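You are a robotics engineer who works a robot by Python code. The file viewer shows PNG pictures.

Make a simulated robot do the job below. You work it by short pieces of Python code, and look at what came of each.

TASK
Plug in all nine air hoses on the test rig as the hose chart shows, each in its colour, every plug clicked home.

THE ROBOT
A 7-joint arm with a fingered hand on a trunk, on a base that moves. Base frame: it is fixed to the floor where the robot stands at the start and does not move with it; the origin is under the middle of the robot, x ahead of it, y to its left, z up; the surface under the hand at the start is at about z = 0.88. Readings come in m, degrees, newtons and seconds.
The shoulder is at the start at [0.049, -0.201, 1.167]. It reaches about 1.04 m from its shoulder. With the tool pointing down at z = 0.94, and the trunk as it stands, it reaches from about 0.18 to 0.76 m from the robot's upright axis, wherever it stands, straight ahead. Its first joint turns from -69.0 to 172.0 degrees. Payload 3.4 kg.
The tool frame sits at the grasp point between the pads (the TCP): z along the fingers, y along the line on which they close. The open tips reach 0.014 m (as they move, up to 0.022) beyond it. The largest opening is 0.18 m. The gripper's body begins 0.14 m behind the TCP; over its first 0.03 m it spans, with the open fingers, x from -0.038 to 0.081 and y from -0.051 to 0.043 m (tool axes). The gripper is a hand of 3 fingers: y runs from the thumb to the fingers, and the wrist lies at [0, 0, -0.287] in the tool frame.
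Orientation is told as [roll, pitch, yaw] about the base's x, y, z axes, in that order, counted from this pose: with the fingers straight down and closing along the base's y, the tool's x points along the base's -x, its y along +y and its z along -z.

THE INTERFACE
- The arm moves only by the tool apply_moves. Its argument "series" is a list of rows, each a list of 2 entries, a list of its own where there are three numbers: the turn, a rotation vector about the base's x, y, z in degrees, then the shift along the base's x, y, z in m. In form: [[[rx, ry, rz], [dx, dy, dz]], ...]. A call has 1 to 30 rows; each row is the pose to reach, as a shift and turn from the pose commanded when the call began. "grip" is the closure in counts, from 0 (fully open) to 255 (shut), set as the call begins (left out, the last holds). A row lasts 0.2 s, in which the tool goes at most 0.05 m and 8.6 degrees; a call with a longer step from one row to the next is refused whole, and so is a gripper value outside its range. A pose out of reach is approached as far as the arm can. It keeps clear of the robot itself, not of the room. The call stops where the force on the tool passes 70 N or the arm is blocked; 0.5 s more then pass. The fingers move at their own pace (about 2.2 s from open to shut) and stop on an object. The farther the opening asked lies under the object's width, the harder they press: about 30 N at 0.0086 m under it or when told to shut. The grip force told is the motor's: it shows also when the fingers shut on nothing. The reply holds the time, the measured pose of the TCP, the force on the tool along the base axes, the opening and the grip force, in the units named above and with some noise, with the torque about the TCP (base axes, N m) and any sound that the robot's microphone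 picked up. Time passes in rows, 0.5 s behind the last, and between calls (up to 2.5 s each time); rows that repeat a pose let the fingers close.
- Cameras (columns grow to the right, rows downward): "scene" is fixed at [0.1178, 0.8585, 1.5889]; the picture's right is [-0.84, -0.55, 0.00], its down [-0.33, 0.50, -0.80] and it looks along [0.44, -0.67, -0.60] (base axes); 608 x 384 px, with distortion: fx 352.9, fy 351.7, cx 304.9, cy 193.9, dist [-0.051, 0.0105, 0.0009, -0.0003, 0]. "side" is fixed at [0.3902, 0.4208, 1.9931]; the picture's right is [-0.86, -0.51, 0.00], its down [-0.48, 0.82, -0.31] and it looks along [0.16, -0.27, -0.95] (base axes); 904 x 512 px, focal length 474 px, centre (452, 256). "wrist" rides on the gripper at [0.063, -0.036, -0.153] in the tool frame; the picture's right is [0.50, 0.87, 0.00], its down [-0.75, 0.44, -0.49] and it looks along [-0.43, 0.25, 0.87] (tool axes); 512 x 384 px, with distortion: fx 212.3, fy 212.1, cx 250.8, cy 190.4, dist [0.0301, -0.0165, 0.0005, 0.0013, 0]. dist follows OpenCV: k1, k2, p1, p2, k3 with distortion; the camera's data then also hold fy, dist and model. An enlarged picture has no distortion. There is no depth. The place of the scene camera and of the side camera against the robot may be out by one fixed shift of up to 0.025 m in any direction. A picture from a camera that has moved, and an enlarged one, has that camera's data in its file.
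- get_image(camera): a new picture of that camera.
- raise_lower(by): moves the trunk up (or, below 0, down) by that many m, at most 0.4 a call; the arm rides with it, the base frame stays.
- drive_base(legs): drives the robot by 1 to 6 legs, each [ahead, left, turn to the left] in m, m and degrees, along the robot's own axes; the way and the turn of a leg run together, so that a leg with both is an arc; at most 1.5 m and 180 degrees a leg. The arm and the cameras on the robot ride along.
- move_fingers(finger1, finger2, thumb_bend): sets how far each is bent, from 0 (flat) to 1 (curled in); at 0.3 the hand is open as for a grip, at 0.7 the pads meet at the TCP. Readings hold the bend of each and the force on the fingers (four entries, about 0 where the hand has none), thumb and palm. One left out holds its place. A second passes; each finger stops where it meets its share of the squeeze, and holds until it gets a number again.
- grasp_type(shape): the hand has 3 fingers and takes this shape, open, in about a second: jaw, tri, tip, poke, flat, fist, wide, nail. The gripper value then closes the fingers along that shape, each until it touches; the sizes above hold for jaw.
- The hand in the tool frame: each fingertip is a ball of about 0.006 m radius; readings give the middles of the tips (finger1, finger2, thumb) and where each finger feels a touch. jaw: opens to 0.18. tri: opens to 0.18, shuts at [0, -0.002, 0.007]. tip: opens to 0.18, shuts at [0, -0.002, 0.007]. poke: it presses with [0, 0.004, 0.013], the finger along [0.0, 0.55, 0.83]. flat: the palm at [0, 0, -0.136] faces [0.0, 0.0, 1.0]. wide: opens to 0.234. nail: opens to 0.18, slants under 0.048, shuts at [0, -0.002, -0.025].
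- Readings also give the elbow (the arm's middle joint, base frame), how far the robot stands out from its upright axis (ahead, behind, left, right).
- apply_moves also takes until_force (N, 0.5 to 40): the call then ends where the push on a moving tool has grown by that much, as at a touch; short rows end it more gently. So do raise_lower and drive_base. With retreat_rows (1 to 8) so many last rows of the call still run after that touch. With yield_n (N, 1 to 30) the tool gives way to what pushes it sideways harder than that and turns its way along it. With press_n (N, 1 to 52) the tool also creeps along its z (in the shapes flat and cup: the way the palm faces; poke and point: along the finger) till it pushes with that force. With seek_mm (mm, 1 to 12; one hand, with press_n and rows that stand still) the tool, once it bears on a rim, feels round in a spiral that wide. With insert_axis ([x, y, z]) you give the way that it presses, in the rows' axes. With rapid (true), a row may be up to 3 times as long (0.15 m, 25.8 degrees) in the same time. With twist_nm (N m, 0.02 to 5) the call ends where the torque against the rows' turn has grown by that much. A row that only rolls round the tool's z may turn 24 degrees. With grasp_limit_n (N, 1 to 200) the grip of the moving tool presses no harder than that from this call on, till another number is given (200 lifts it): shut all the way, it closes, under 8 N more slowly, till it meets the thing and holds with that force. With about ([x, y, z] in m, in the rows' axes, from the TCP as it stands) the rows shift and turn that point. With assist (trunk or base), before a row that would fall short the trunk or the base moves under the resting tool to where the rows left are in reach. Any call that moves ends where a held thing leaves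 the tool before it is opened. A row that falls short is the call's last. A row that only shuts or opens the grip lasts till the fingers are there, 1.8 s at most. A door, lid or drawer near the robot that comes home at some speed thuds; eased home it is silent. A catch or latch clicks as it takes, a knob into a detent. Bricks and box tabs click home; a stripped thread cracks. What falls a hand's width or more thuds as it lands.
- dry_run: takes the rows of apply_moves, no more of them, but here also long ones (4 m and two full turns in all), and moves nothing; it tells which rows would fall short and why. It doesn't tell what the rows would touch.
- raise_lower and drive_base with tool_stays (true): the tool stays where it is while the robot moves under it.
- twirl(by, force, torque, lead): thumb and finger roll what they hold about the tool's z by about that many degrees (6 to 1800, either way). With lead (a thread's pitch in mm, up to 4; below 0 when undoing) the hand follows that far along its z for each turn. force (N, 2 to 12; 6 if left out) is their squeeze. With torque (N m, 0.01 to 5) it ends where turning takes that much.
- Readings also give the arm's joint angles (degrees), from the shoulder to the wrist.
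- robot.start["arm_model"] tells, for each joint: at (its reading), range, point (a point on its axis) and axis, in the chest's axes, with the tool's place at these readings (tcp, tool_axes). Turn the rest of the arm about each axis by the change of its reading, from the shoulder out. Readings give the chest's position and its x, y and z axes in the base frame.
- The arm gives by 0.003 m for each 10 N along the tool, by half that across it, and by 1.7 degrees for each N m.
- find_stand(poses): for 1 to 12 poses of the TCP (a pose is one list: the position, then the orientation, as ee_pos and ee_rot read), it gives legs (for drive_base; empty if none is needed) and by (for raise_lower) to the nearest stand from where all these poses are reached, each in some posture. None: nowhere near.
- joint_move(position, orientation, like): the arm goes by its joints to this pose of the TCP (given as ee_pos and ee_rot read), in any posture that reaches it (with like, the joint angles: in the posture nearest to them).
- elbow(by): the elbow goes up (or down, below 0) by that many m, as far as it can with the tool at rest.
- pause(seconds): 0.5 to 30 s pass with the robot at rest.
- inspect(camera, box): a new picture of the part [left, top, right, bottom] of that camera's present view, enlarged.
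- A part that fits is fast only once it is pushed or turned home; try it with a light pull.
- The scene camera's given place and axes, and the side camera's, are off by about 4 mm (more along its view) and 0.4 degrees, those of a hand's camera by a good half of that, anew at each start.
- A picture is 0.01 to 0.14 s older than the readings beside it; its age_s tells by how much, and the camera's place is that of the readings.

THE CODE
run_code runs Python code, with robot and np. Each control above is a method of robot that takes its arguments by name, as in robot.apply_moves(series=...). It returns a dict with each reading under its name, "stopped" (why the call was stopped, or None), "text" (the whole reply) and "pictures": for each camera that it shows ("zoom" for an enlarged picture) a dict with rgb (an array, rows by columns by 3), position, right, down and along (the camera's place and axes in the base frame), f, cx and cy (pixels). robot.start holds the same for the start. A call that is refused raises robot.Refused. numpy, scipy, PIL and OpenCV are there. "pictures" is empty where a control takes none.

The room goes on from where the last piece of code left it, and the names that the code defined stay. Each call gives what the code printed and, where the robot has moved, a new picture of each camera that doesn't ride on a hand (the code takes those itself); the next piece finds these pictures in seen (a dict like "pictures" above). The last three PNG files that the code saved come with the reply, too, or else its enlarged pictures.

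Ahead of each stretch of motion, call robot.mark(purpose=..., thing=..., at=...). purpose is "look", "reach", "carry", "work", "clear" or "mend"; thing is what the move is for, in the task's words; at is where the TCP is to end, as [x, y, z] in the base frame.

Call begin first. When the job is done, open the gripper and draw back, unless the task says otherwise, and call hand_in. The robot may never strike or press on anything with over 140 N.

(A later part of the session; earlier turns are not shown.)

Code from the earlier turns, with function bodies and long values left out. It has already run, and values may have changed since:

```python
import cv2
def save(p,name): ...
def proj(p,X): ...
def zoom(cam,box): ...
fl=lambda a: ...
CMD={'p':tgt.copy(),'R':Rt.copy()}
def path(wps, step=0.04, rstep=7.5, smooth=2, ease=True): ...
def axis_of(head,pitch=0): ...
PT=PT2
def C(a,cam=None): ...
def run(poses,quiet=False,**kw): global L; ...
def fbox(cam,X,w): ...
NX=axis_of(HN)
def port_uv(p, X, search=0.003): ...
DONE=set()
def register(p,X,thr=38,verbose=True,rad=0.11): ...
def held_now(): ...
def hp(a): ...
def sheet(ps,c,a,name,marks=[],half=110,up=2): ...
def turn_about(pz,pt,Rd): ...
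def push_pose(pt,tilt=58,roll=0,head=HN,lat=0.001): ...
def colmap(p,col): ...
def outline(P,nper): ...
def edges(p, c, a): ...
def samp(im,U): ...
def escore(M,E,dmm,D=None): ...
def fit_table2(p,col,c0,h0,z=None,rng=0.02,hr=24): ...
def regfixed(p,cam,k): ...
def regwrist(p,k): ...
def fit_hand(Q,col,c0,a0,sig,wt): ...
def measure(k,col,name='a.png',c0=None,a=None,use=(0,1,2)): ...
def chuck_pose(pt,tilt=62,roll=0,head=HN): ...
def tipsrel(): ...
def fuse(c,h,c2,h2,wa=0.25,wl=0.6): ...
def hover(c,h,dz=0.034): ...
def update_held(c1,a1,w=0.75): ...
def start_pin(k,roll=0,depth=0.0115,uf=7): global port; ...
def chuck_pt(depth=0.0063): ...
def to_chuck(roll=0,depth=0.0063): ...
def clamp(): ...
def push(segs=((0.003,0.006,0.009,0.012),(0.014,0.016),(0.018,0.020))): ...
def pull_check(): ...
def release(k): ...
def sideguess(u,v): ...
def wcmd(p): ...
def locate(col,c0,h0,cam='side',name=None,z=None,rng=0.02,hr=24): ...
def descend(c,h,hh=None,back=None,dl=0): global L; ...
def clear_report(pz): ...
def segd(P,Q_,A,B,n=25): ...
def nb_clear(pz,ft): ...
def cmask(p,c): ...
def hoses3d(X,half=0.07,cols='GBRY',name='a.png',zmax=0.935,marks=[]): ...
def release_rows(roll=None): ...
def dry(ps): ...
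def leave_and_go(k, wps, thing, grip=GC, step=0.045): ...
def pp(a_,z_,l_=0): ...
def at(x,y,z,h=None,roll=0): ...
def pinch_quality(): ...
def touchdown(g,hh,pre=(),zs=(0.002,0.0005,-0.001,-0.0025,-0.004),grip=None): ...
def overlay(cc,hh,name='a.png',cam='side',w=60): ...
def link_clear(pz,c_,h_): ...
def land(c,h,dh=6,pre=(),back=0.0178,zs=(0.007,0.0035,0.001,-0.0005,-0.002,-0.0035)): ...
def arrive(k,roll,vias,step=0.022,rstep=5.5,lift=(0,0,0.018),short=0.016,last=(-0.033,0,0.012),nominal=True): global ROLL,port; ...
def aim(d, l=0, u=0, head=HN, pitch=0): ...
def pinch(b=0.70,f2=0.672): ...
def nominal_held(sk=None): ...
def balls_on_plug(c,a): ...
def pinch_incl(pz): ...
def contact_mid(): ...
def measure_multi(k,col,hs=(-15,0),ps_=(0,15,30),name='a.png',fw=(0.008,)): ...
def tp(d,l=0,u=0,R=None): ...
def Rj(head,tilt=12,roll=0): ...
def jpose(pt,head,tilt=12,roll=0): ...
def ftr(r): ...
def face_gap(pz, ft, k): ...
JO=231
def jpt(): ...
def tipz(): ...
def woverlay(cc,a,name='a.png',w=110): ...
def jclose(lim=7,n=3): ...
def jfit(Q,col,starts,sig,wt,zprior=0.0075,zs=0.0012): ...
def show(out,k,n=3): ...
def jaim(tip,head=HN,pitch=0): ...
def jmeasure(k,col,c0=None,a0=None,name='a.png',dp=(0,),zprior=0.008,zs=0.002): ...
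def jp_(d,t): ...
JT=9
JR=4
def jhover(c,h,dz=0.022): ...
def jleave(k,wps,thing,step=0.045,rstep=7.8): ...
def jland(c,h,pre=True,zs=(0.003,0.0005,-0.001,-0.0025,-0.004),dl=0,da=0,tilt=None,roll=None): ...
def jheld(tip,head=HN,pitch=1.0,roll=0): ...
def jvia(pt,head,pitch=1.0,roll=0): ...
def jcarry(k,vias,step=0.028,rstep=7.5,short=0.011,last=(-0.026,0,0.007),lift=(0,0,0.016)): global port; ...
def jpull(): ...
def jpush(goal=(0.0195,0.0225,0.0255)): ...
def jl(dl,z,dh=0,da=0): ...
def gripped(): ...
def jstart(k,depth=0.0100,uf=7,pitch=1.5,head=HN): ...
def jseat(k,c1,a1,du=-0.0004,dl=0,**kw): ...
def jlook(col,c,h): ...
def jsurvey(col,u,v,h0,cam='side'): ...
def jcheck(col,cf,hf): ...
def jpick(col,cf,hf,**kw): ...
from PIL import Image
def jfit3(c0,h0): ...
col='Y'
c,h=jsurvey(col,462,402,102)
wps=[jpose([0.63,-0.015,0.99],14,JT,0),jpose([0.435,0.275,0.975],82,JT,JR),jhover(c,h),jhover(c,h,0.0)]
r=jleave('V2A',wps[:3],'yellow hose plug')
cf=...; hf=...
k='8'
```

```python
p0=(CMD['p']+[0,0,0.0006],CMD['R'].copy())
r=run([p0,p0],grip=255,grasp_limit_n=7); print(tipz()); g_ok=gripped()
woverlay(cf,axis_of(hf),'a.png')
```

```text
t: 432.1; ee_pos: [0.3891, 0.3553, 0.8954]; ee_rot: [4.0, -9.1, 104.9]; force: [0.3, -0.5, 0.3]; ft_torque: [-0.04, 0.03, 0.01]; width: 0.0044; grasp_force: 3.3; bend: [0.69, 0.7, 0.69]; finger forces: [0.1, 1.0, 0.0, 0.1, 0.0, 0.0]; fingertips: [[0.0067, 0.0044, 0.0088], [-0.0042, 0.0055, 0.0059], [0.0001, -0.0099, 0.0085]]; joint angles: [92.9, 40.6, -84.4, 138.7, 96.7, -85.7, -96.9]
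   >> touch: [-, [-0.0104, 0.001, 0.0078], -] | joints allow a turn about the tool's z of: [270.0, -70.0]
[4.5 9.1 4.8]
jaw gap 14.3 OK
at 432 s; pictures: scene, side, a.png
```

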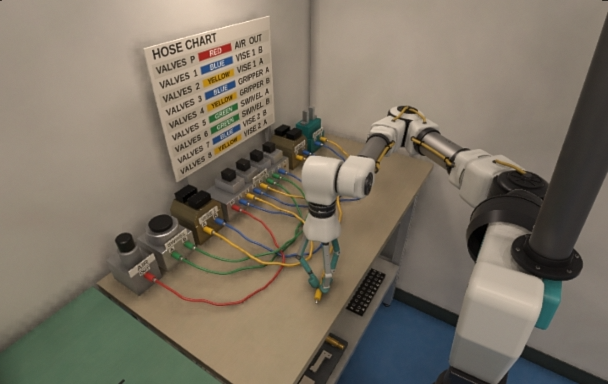

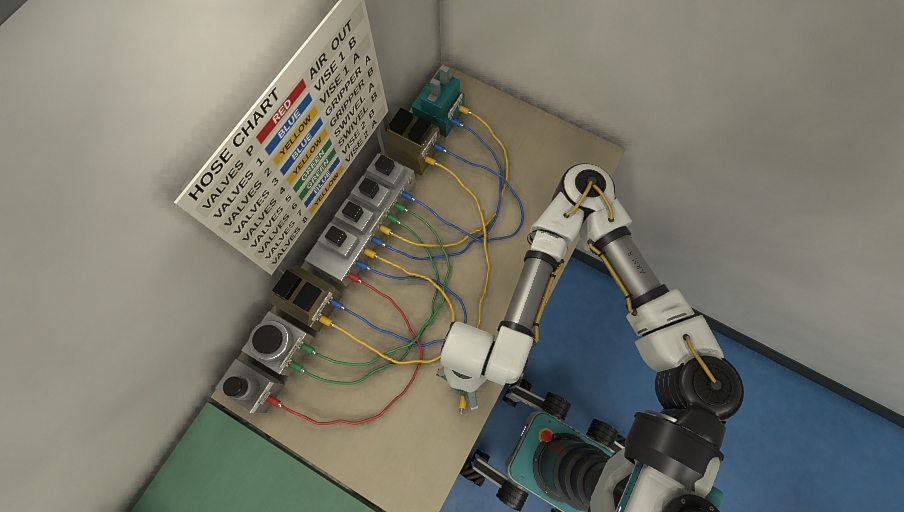

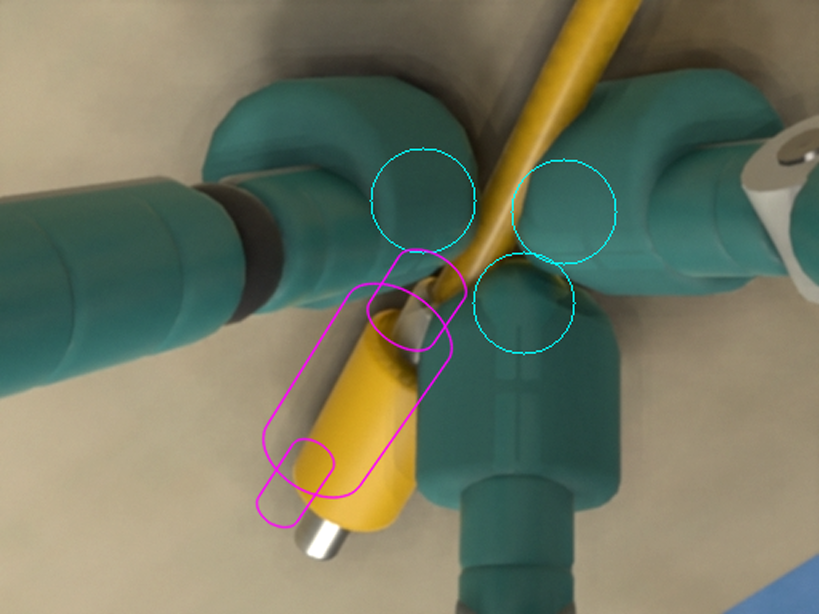

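```python
res=jcarry(k,[([0.399,0.351,0.945],98),([0.525,0.20,0.995],57),([0.615,0.063,0.99],20),([0.654,0.011,0.961],3)],step=0.034)
if res: c1,a1,Q=res
```

```text
20 rows
t: 436.6; ee_pos: [0.6868, 0.0063, 0.9356]; ee_rot: [0.0, -11.5, -6.8]; force: [-1.1, 0.1, -1.0]; ft_torque: [0.0, 0.0, -0.02]; width: 0.0036; grasp_force: 3.1; bend: [0.69, 0.7, 0.69]; finger forces: [0.0, 0.3, 0.1, 0.0, 0.1, 0.0]; fingertips: [[0.0067, 0.0044, 0.0088], [-0.0042, 0.0055, 0.0059], [0.0001, -0.0099, 0.0085]]; joint angles: [95.7, 57.8, -84.5, 96.6, 82.3, -87.6, -44.2]
   >> joints allow a turn about the tool's z of: [220.0, -120.0]
elbow [0.2882, -0.1274, 1.1738]
  wrist reg 8 -1.0 -1.3 (82)
145.8 tip [-8.4 -3.   0.7] rear [-53.2  -0.4  -0.8] head -2.4 pitch 1.9 [43.4, 10.4, 19.5] | rear in tool [-10.3   0.1  14.7]
145.7 tip [-8.4 -2.9  0.8] rear [-53.2  -0.4  -0.8] head -2.4 pitch 2.0 [43.5, 10.1, 20.0] | rear in tool [-10.3   0.1  14.7]
at 437 s; pictures: scene, side, b.png, c.png, a.png
```

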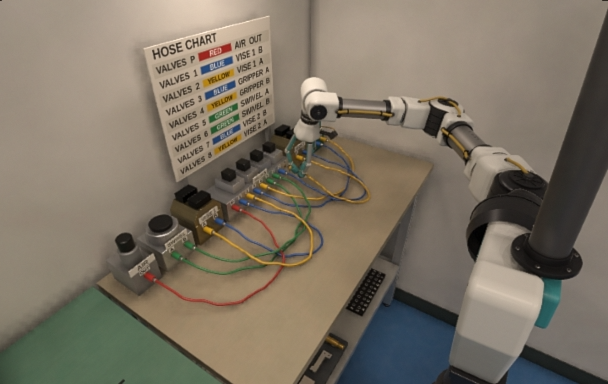

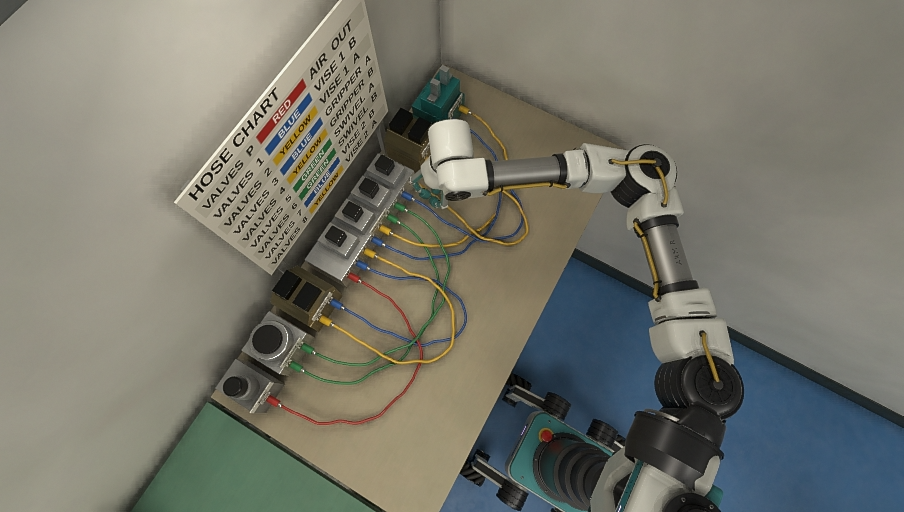

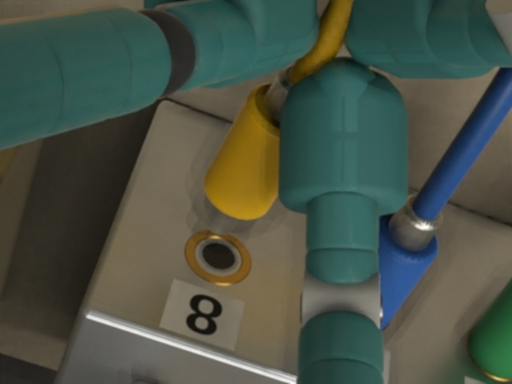

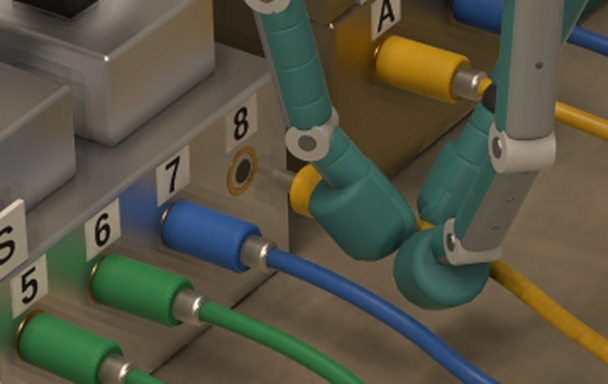

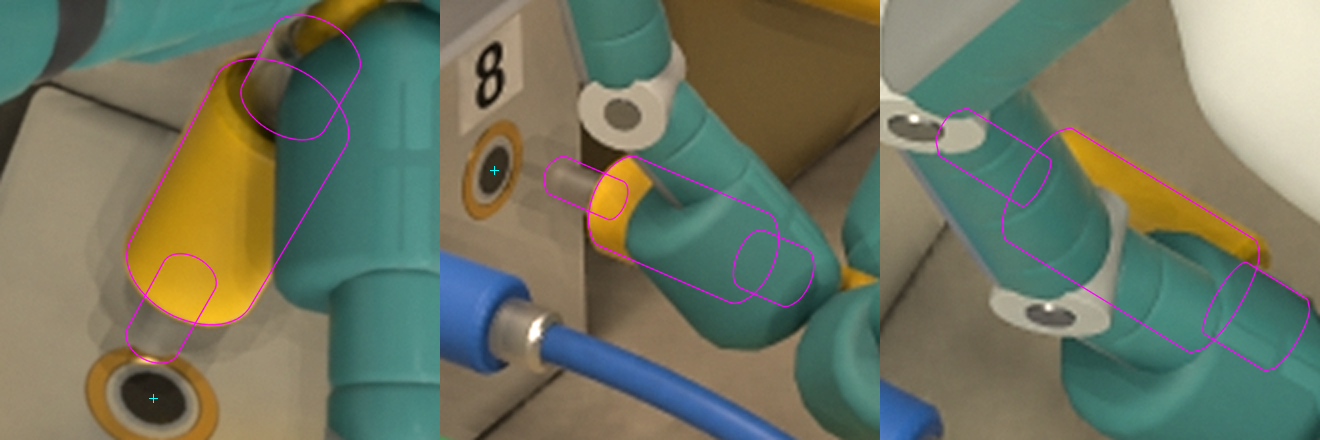

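```python
ok=jseat(k,c1,a1,du=-0.0003)
```

```text
len 44.9 head -2.4 pitch 1.9 | in hand: tip [ 48.  -24.1  33.3] skew -31.2 nose 35.2
t: 438.3; ee_pos: [0.7028, 0.0037, 0.9351]; ee_rot: [0.5, -10.8, -3.9]; force: [-4.9, -0.3, 0.1]; ft_torque: [0.0, 0.08, -0.03]; width: 0.0037; grasp_force: 7.0; bend: [0.69, 0.7, 0.69]; finger forces: [0.0, 1.1, 0.1, 0.1, 0.0, 0.0]; fingertips: [[0.0067, 0.0044, 0.0088], [-0.0039, 0.0062, 0.0048], [0.0001, -0.01, 0.0078]]; joint angles: [97.4, 55.6, -86.2, 91.5, 84.3, -86.7, -50.1]
   >> touch: [-, [-0.0078, 0.0031, 0.0086], -] | joints allow a turn about the tool's z of: [220.0, -120.0]
tips [[-53.5, 3.5, 0.1], [-43.7, 4.5, 6.1], [-48.4, -11.4, 2.2]] lag [-1.1 -2.2 -1.6]
commanded depth 10.0
t: 439.8; ee_pos: [0.7107, 0.0057, 0.9336]; ee_rot: [0.3, -13.4, -3.8]; force: [-9.3, -1.1, -1.0]; ft_torque: [0.02, 0.07, -0.08]; width: 0.0036; grasp_force: 30.3; bend: [0.69, 0.73, 0.69]; finger forces: [0.0, 0.0, 0.1, 0.1, 0.1, 0.1]; fingertips: [[0.0069, 0.0047, 0.0065], [0.0058, 0.0044, 0.0029], [0.0, -0.0079, 0.0067]]; joint angles: [96.7, 56.0, -86.2, 92.7, 82.1, -84.6, -49.2]
   >> joints allow a turn about the tool's z of: [220.0, -120.0] | heard: snap
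tips [[-45.8, 5.7, 0.6], [-45.6, 5.3, 4.3], [-40.1, -7.5, 1.9]] lag [-2.3 -0.4 -2.8]
snap True
pull 4.6 N after 11.4 mm []
holds True
at 441 s; pictures: scene, side, a.png, b.png, c.png
```

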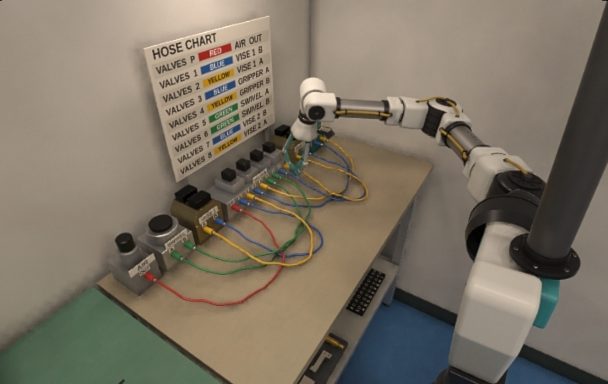

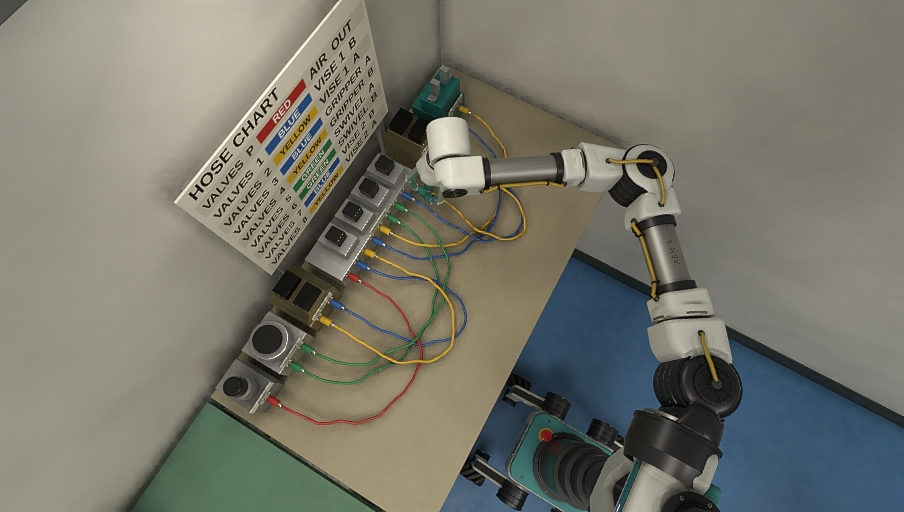

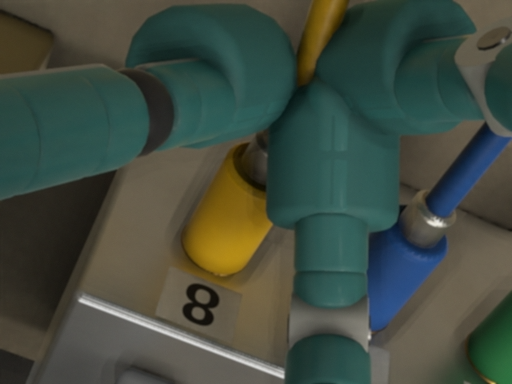

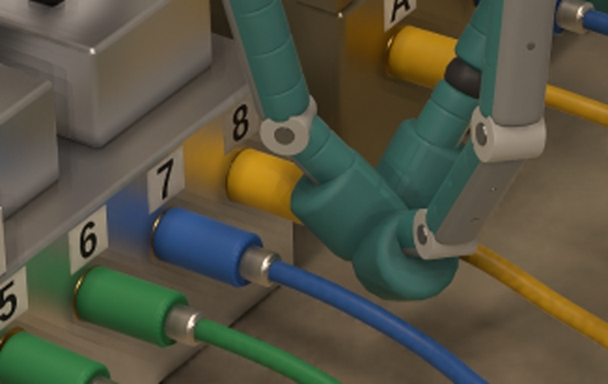

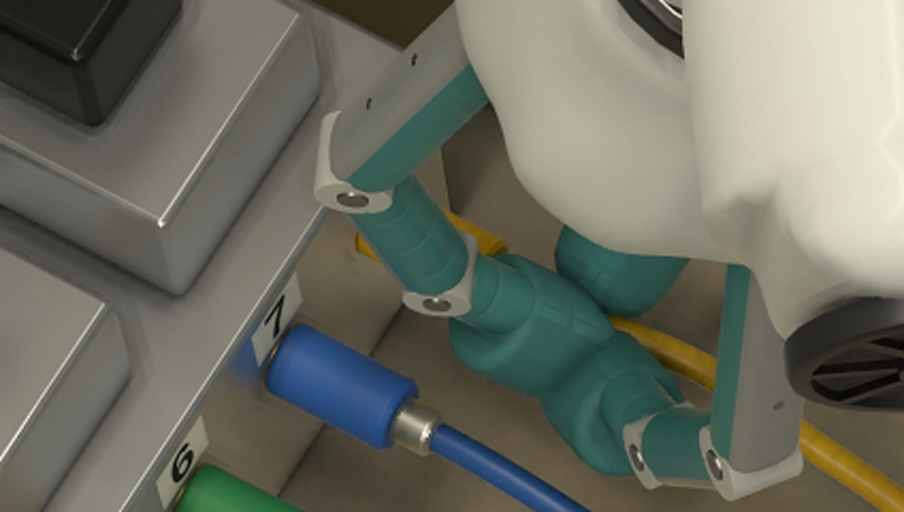

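```python
p0=(CMD['p'].copy(),CMD['R'].copy())
rr=[(p0[0]+NX*0.003,p0[1]),(p0[0]+NX*0.003,p0[1]),(p0[0]+NX*0.001+[0,0,0.005],p0[1]),(p0[0]-NX*0.003+[0,0,0.018],p0[1]),(p0[0]-NX*0.011+[0,0,0.036],p0[1]),(p0[0]-NX*0.035+[0,0,0.062],p0[1])]
end=jpose([0.45,0.0,1.06],0,JT,0)
sv=dict(CMD); CMD['p'],CMD['R']=rr[-1]; ps=path([jpose([0.60,0.004,1.03],-2,JT,0),end],step=0.03,rstep=6); CMD.update(sv)
if dry(rr+ps):
    robot.mark(purpose='clear',thing='hose plug in VALVES 8',at=fl(end[0]))
    r=run(rr,grip=JO,quiet=True); print(r['force'],r['finger forces'],r['stopped']); DONE.add('8')
    if not r['stopped']: r=run(ps,grip=60)
print(len(DONE))
save(zoom('side',[200,50,600,440]),'a.png')
save(zoom('scene',[100,195,250,300]),'b.png')
save(zoom('scene',[215,120,365,225]),'c.png')
```

```text
[-0.4, 0.7, 0.4] [0.1, 0.0, 0.1, 0.0, 0.0, 0.1] None
t: 445.1; ee_pos: [0.4517, 0.0047, 1.0636]; ee_rot: [-0.1, -9.3, 0.0]; force: [-0.9, 0.5, -0.3]; ft_torque: [0.0, -0.02, 0.0]; width: 0.1354; grasp_force: 0.0; bend: [0.39, 0.39, 0.4]; finger forces: [0.0, 0.1, 0.0, 0.1, 0.0, 0.0]; fingertips: [[0.0647, 0.0378, 0.0069], [-0.0657, 0.0381, 0.0079], [-0.0002, -0.075, 0.0071]]; joint angles: [111.6, 82.0, -74.4, 131.4, 105.6, -106.2, -38.2]
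   >> joints allow a turn about the tool's z of: [210.0, -130.0]
18
at 445 s; pictures: scene, side, a.png, b.png, c.png
```

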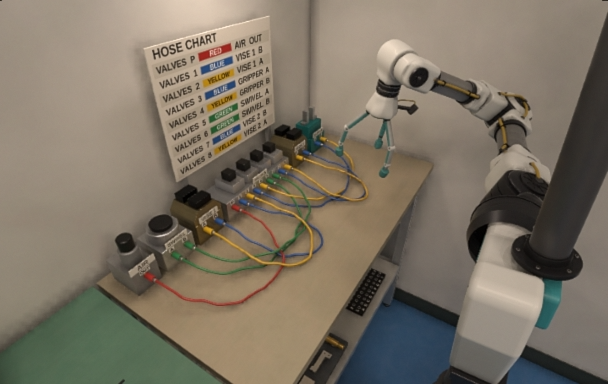

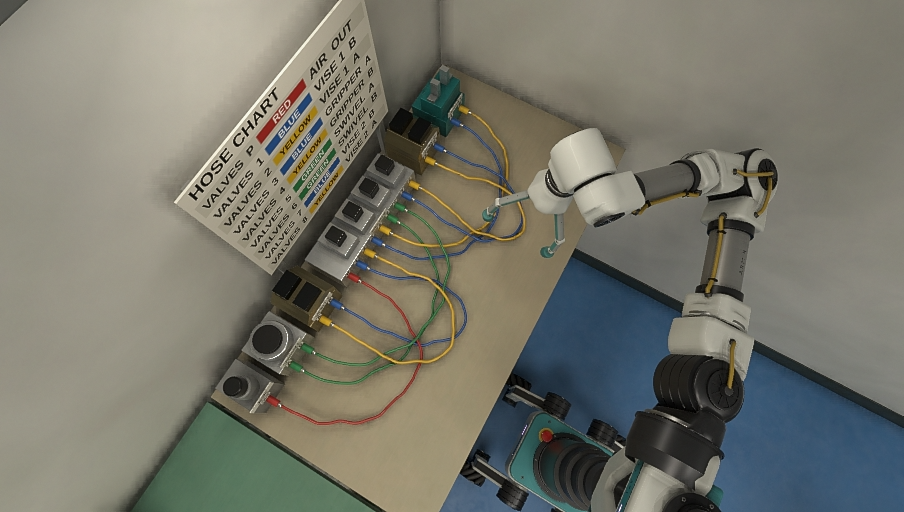

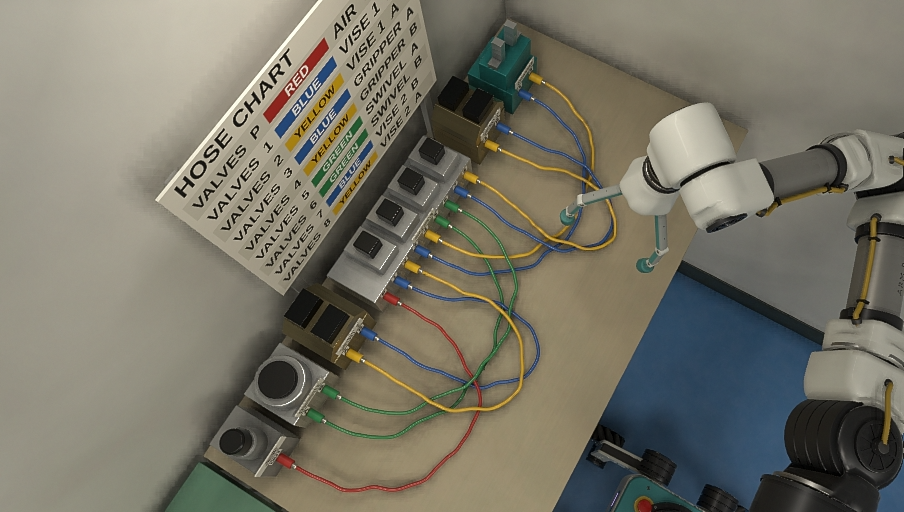

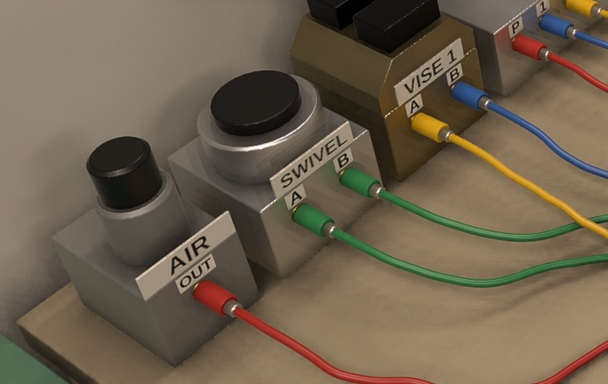

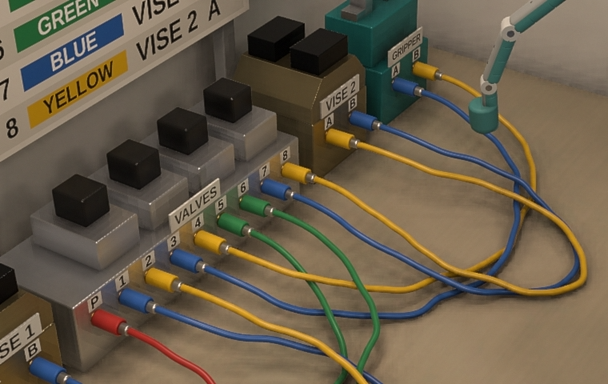

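```python
save(zoom('scene',[120,10,310,190]),'a.png')
keys=['AIR','SWA','SWB','V1A','V1B','P','1','2','3','4','5','6','7','8','V2A','V2B','GA','GB']
tiles=[]
for kk in keys:
    X=PT[kk]-NX*0.012
    p=C(zoom('side',fbox('side',X,120)),'side'); u,v=np.round(proj(p,X)).astype(int)
    im=np.clip(np.asarray(p['rgb']).astype(float)*1.25,0,255).astype(np.uint8); pad=cv2.copyMakeBorder(im,200,200,200,200,cv2.BORDER_CONSTANT)
    t=np.ascontiguousarray(pad[v+200-100:v+200+100,u+200-110:u+200+110]); cv2.putText(t,kk,(150,20),cv2.FONT_HERSHEY_SIMPLEX,0.7,(255,0,255),2); tiles.append(t)
Image.fromarray(np.vstack([np.hstack(tiles[i:i+6]) for i in (0,6,12)])).save('b.png')
save(zoom('side',[280,190,520,400]),'c.png')
```

```text
at 445 s; pictures: a.png, b.png, c.png
```

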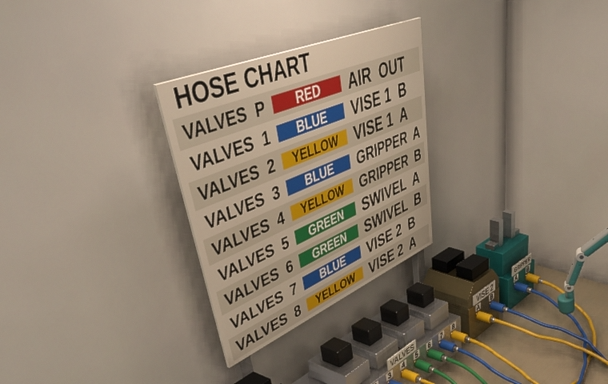

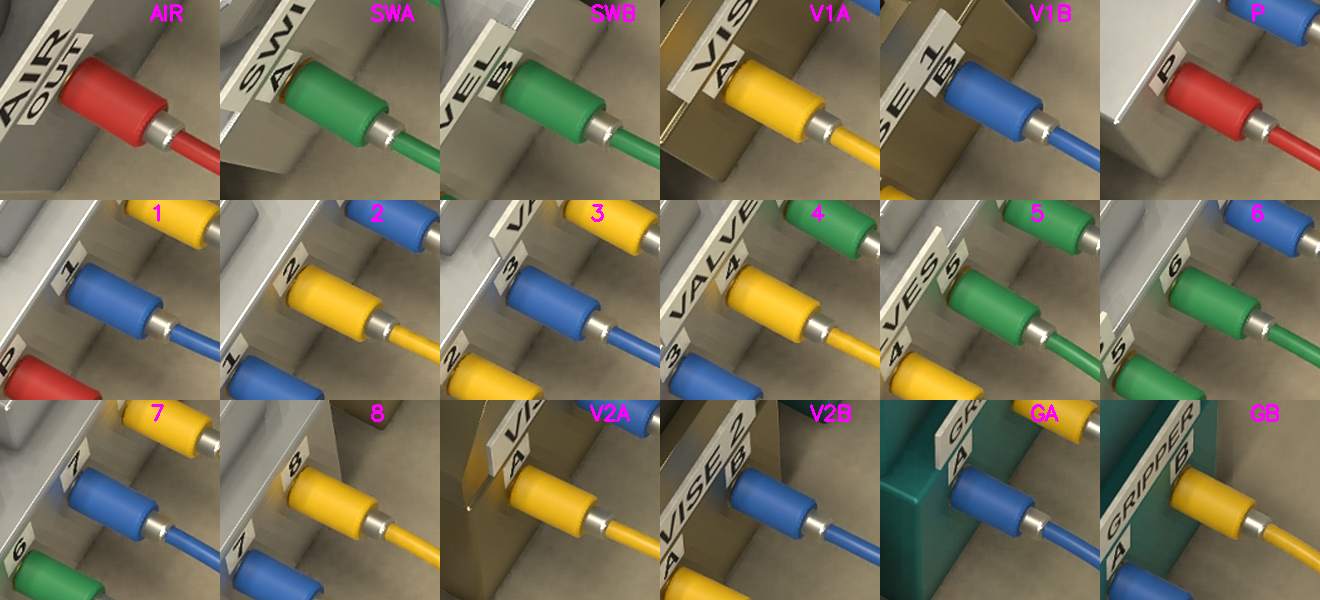

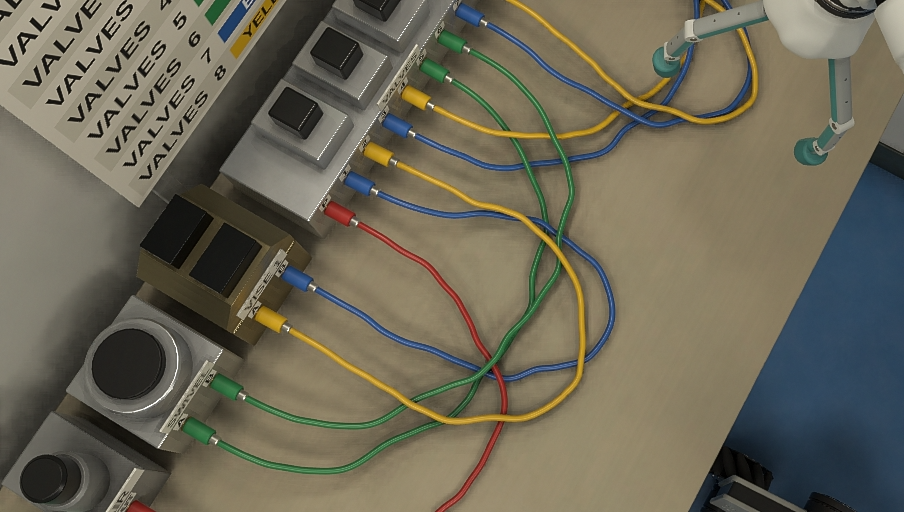

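Request:
hand_in()

```text
Handed in.
```

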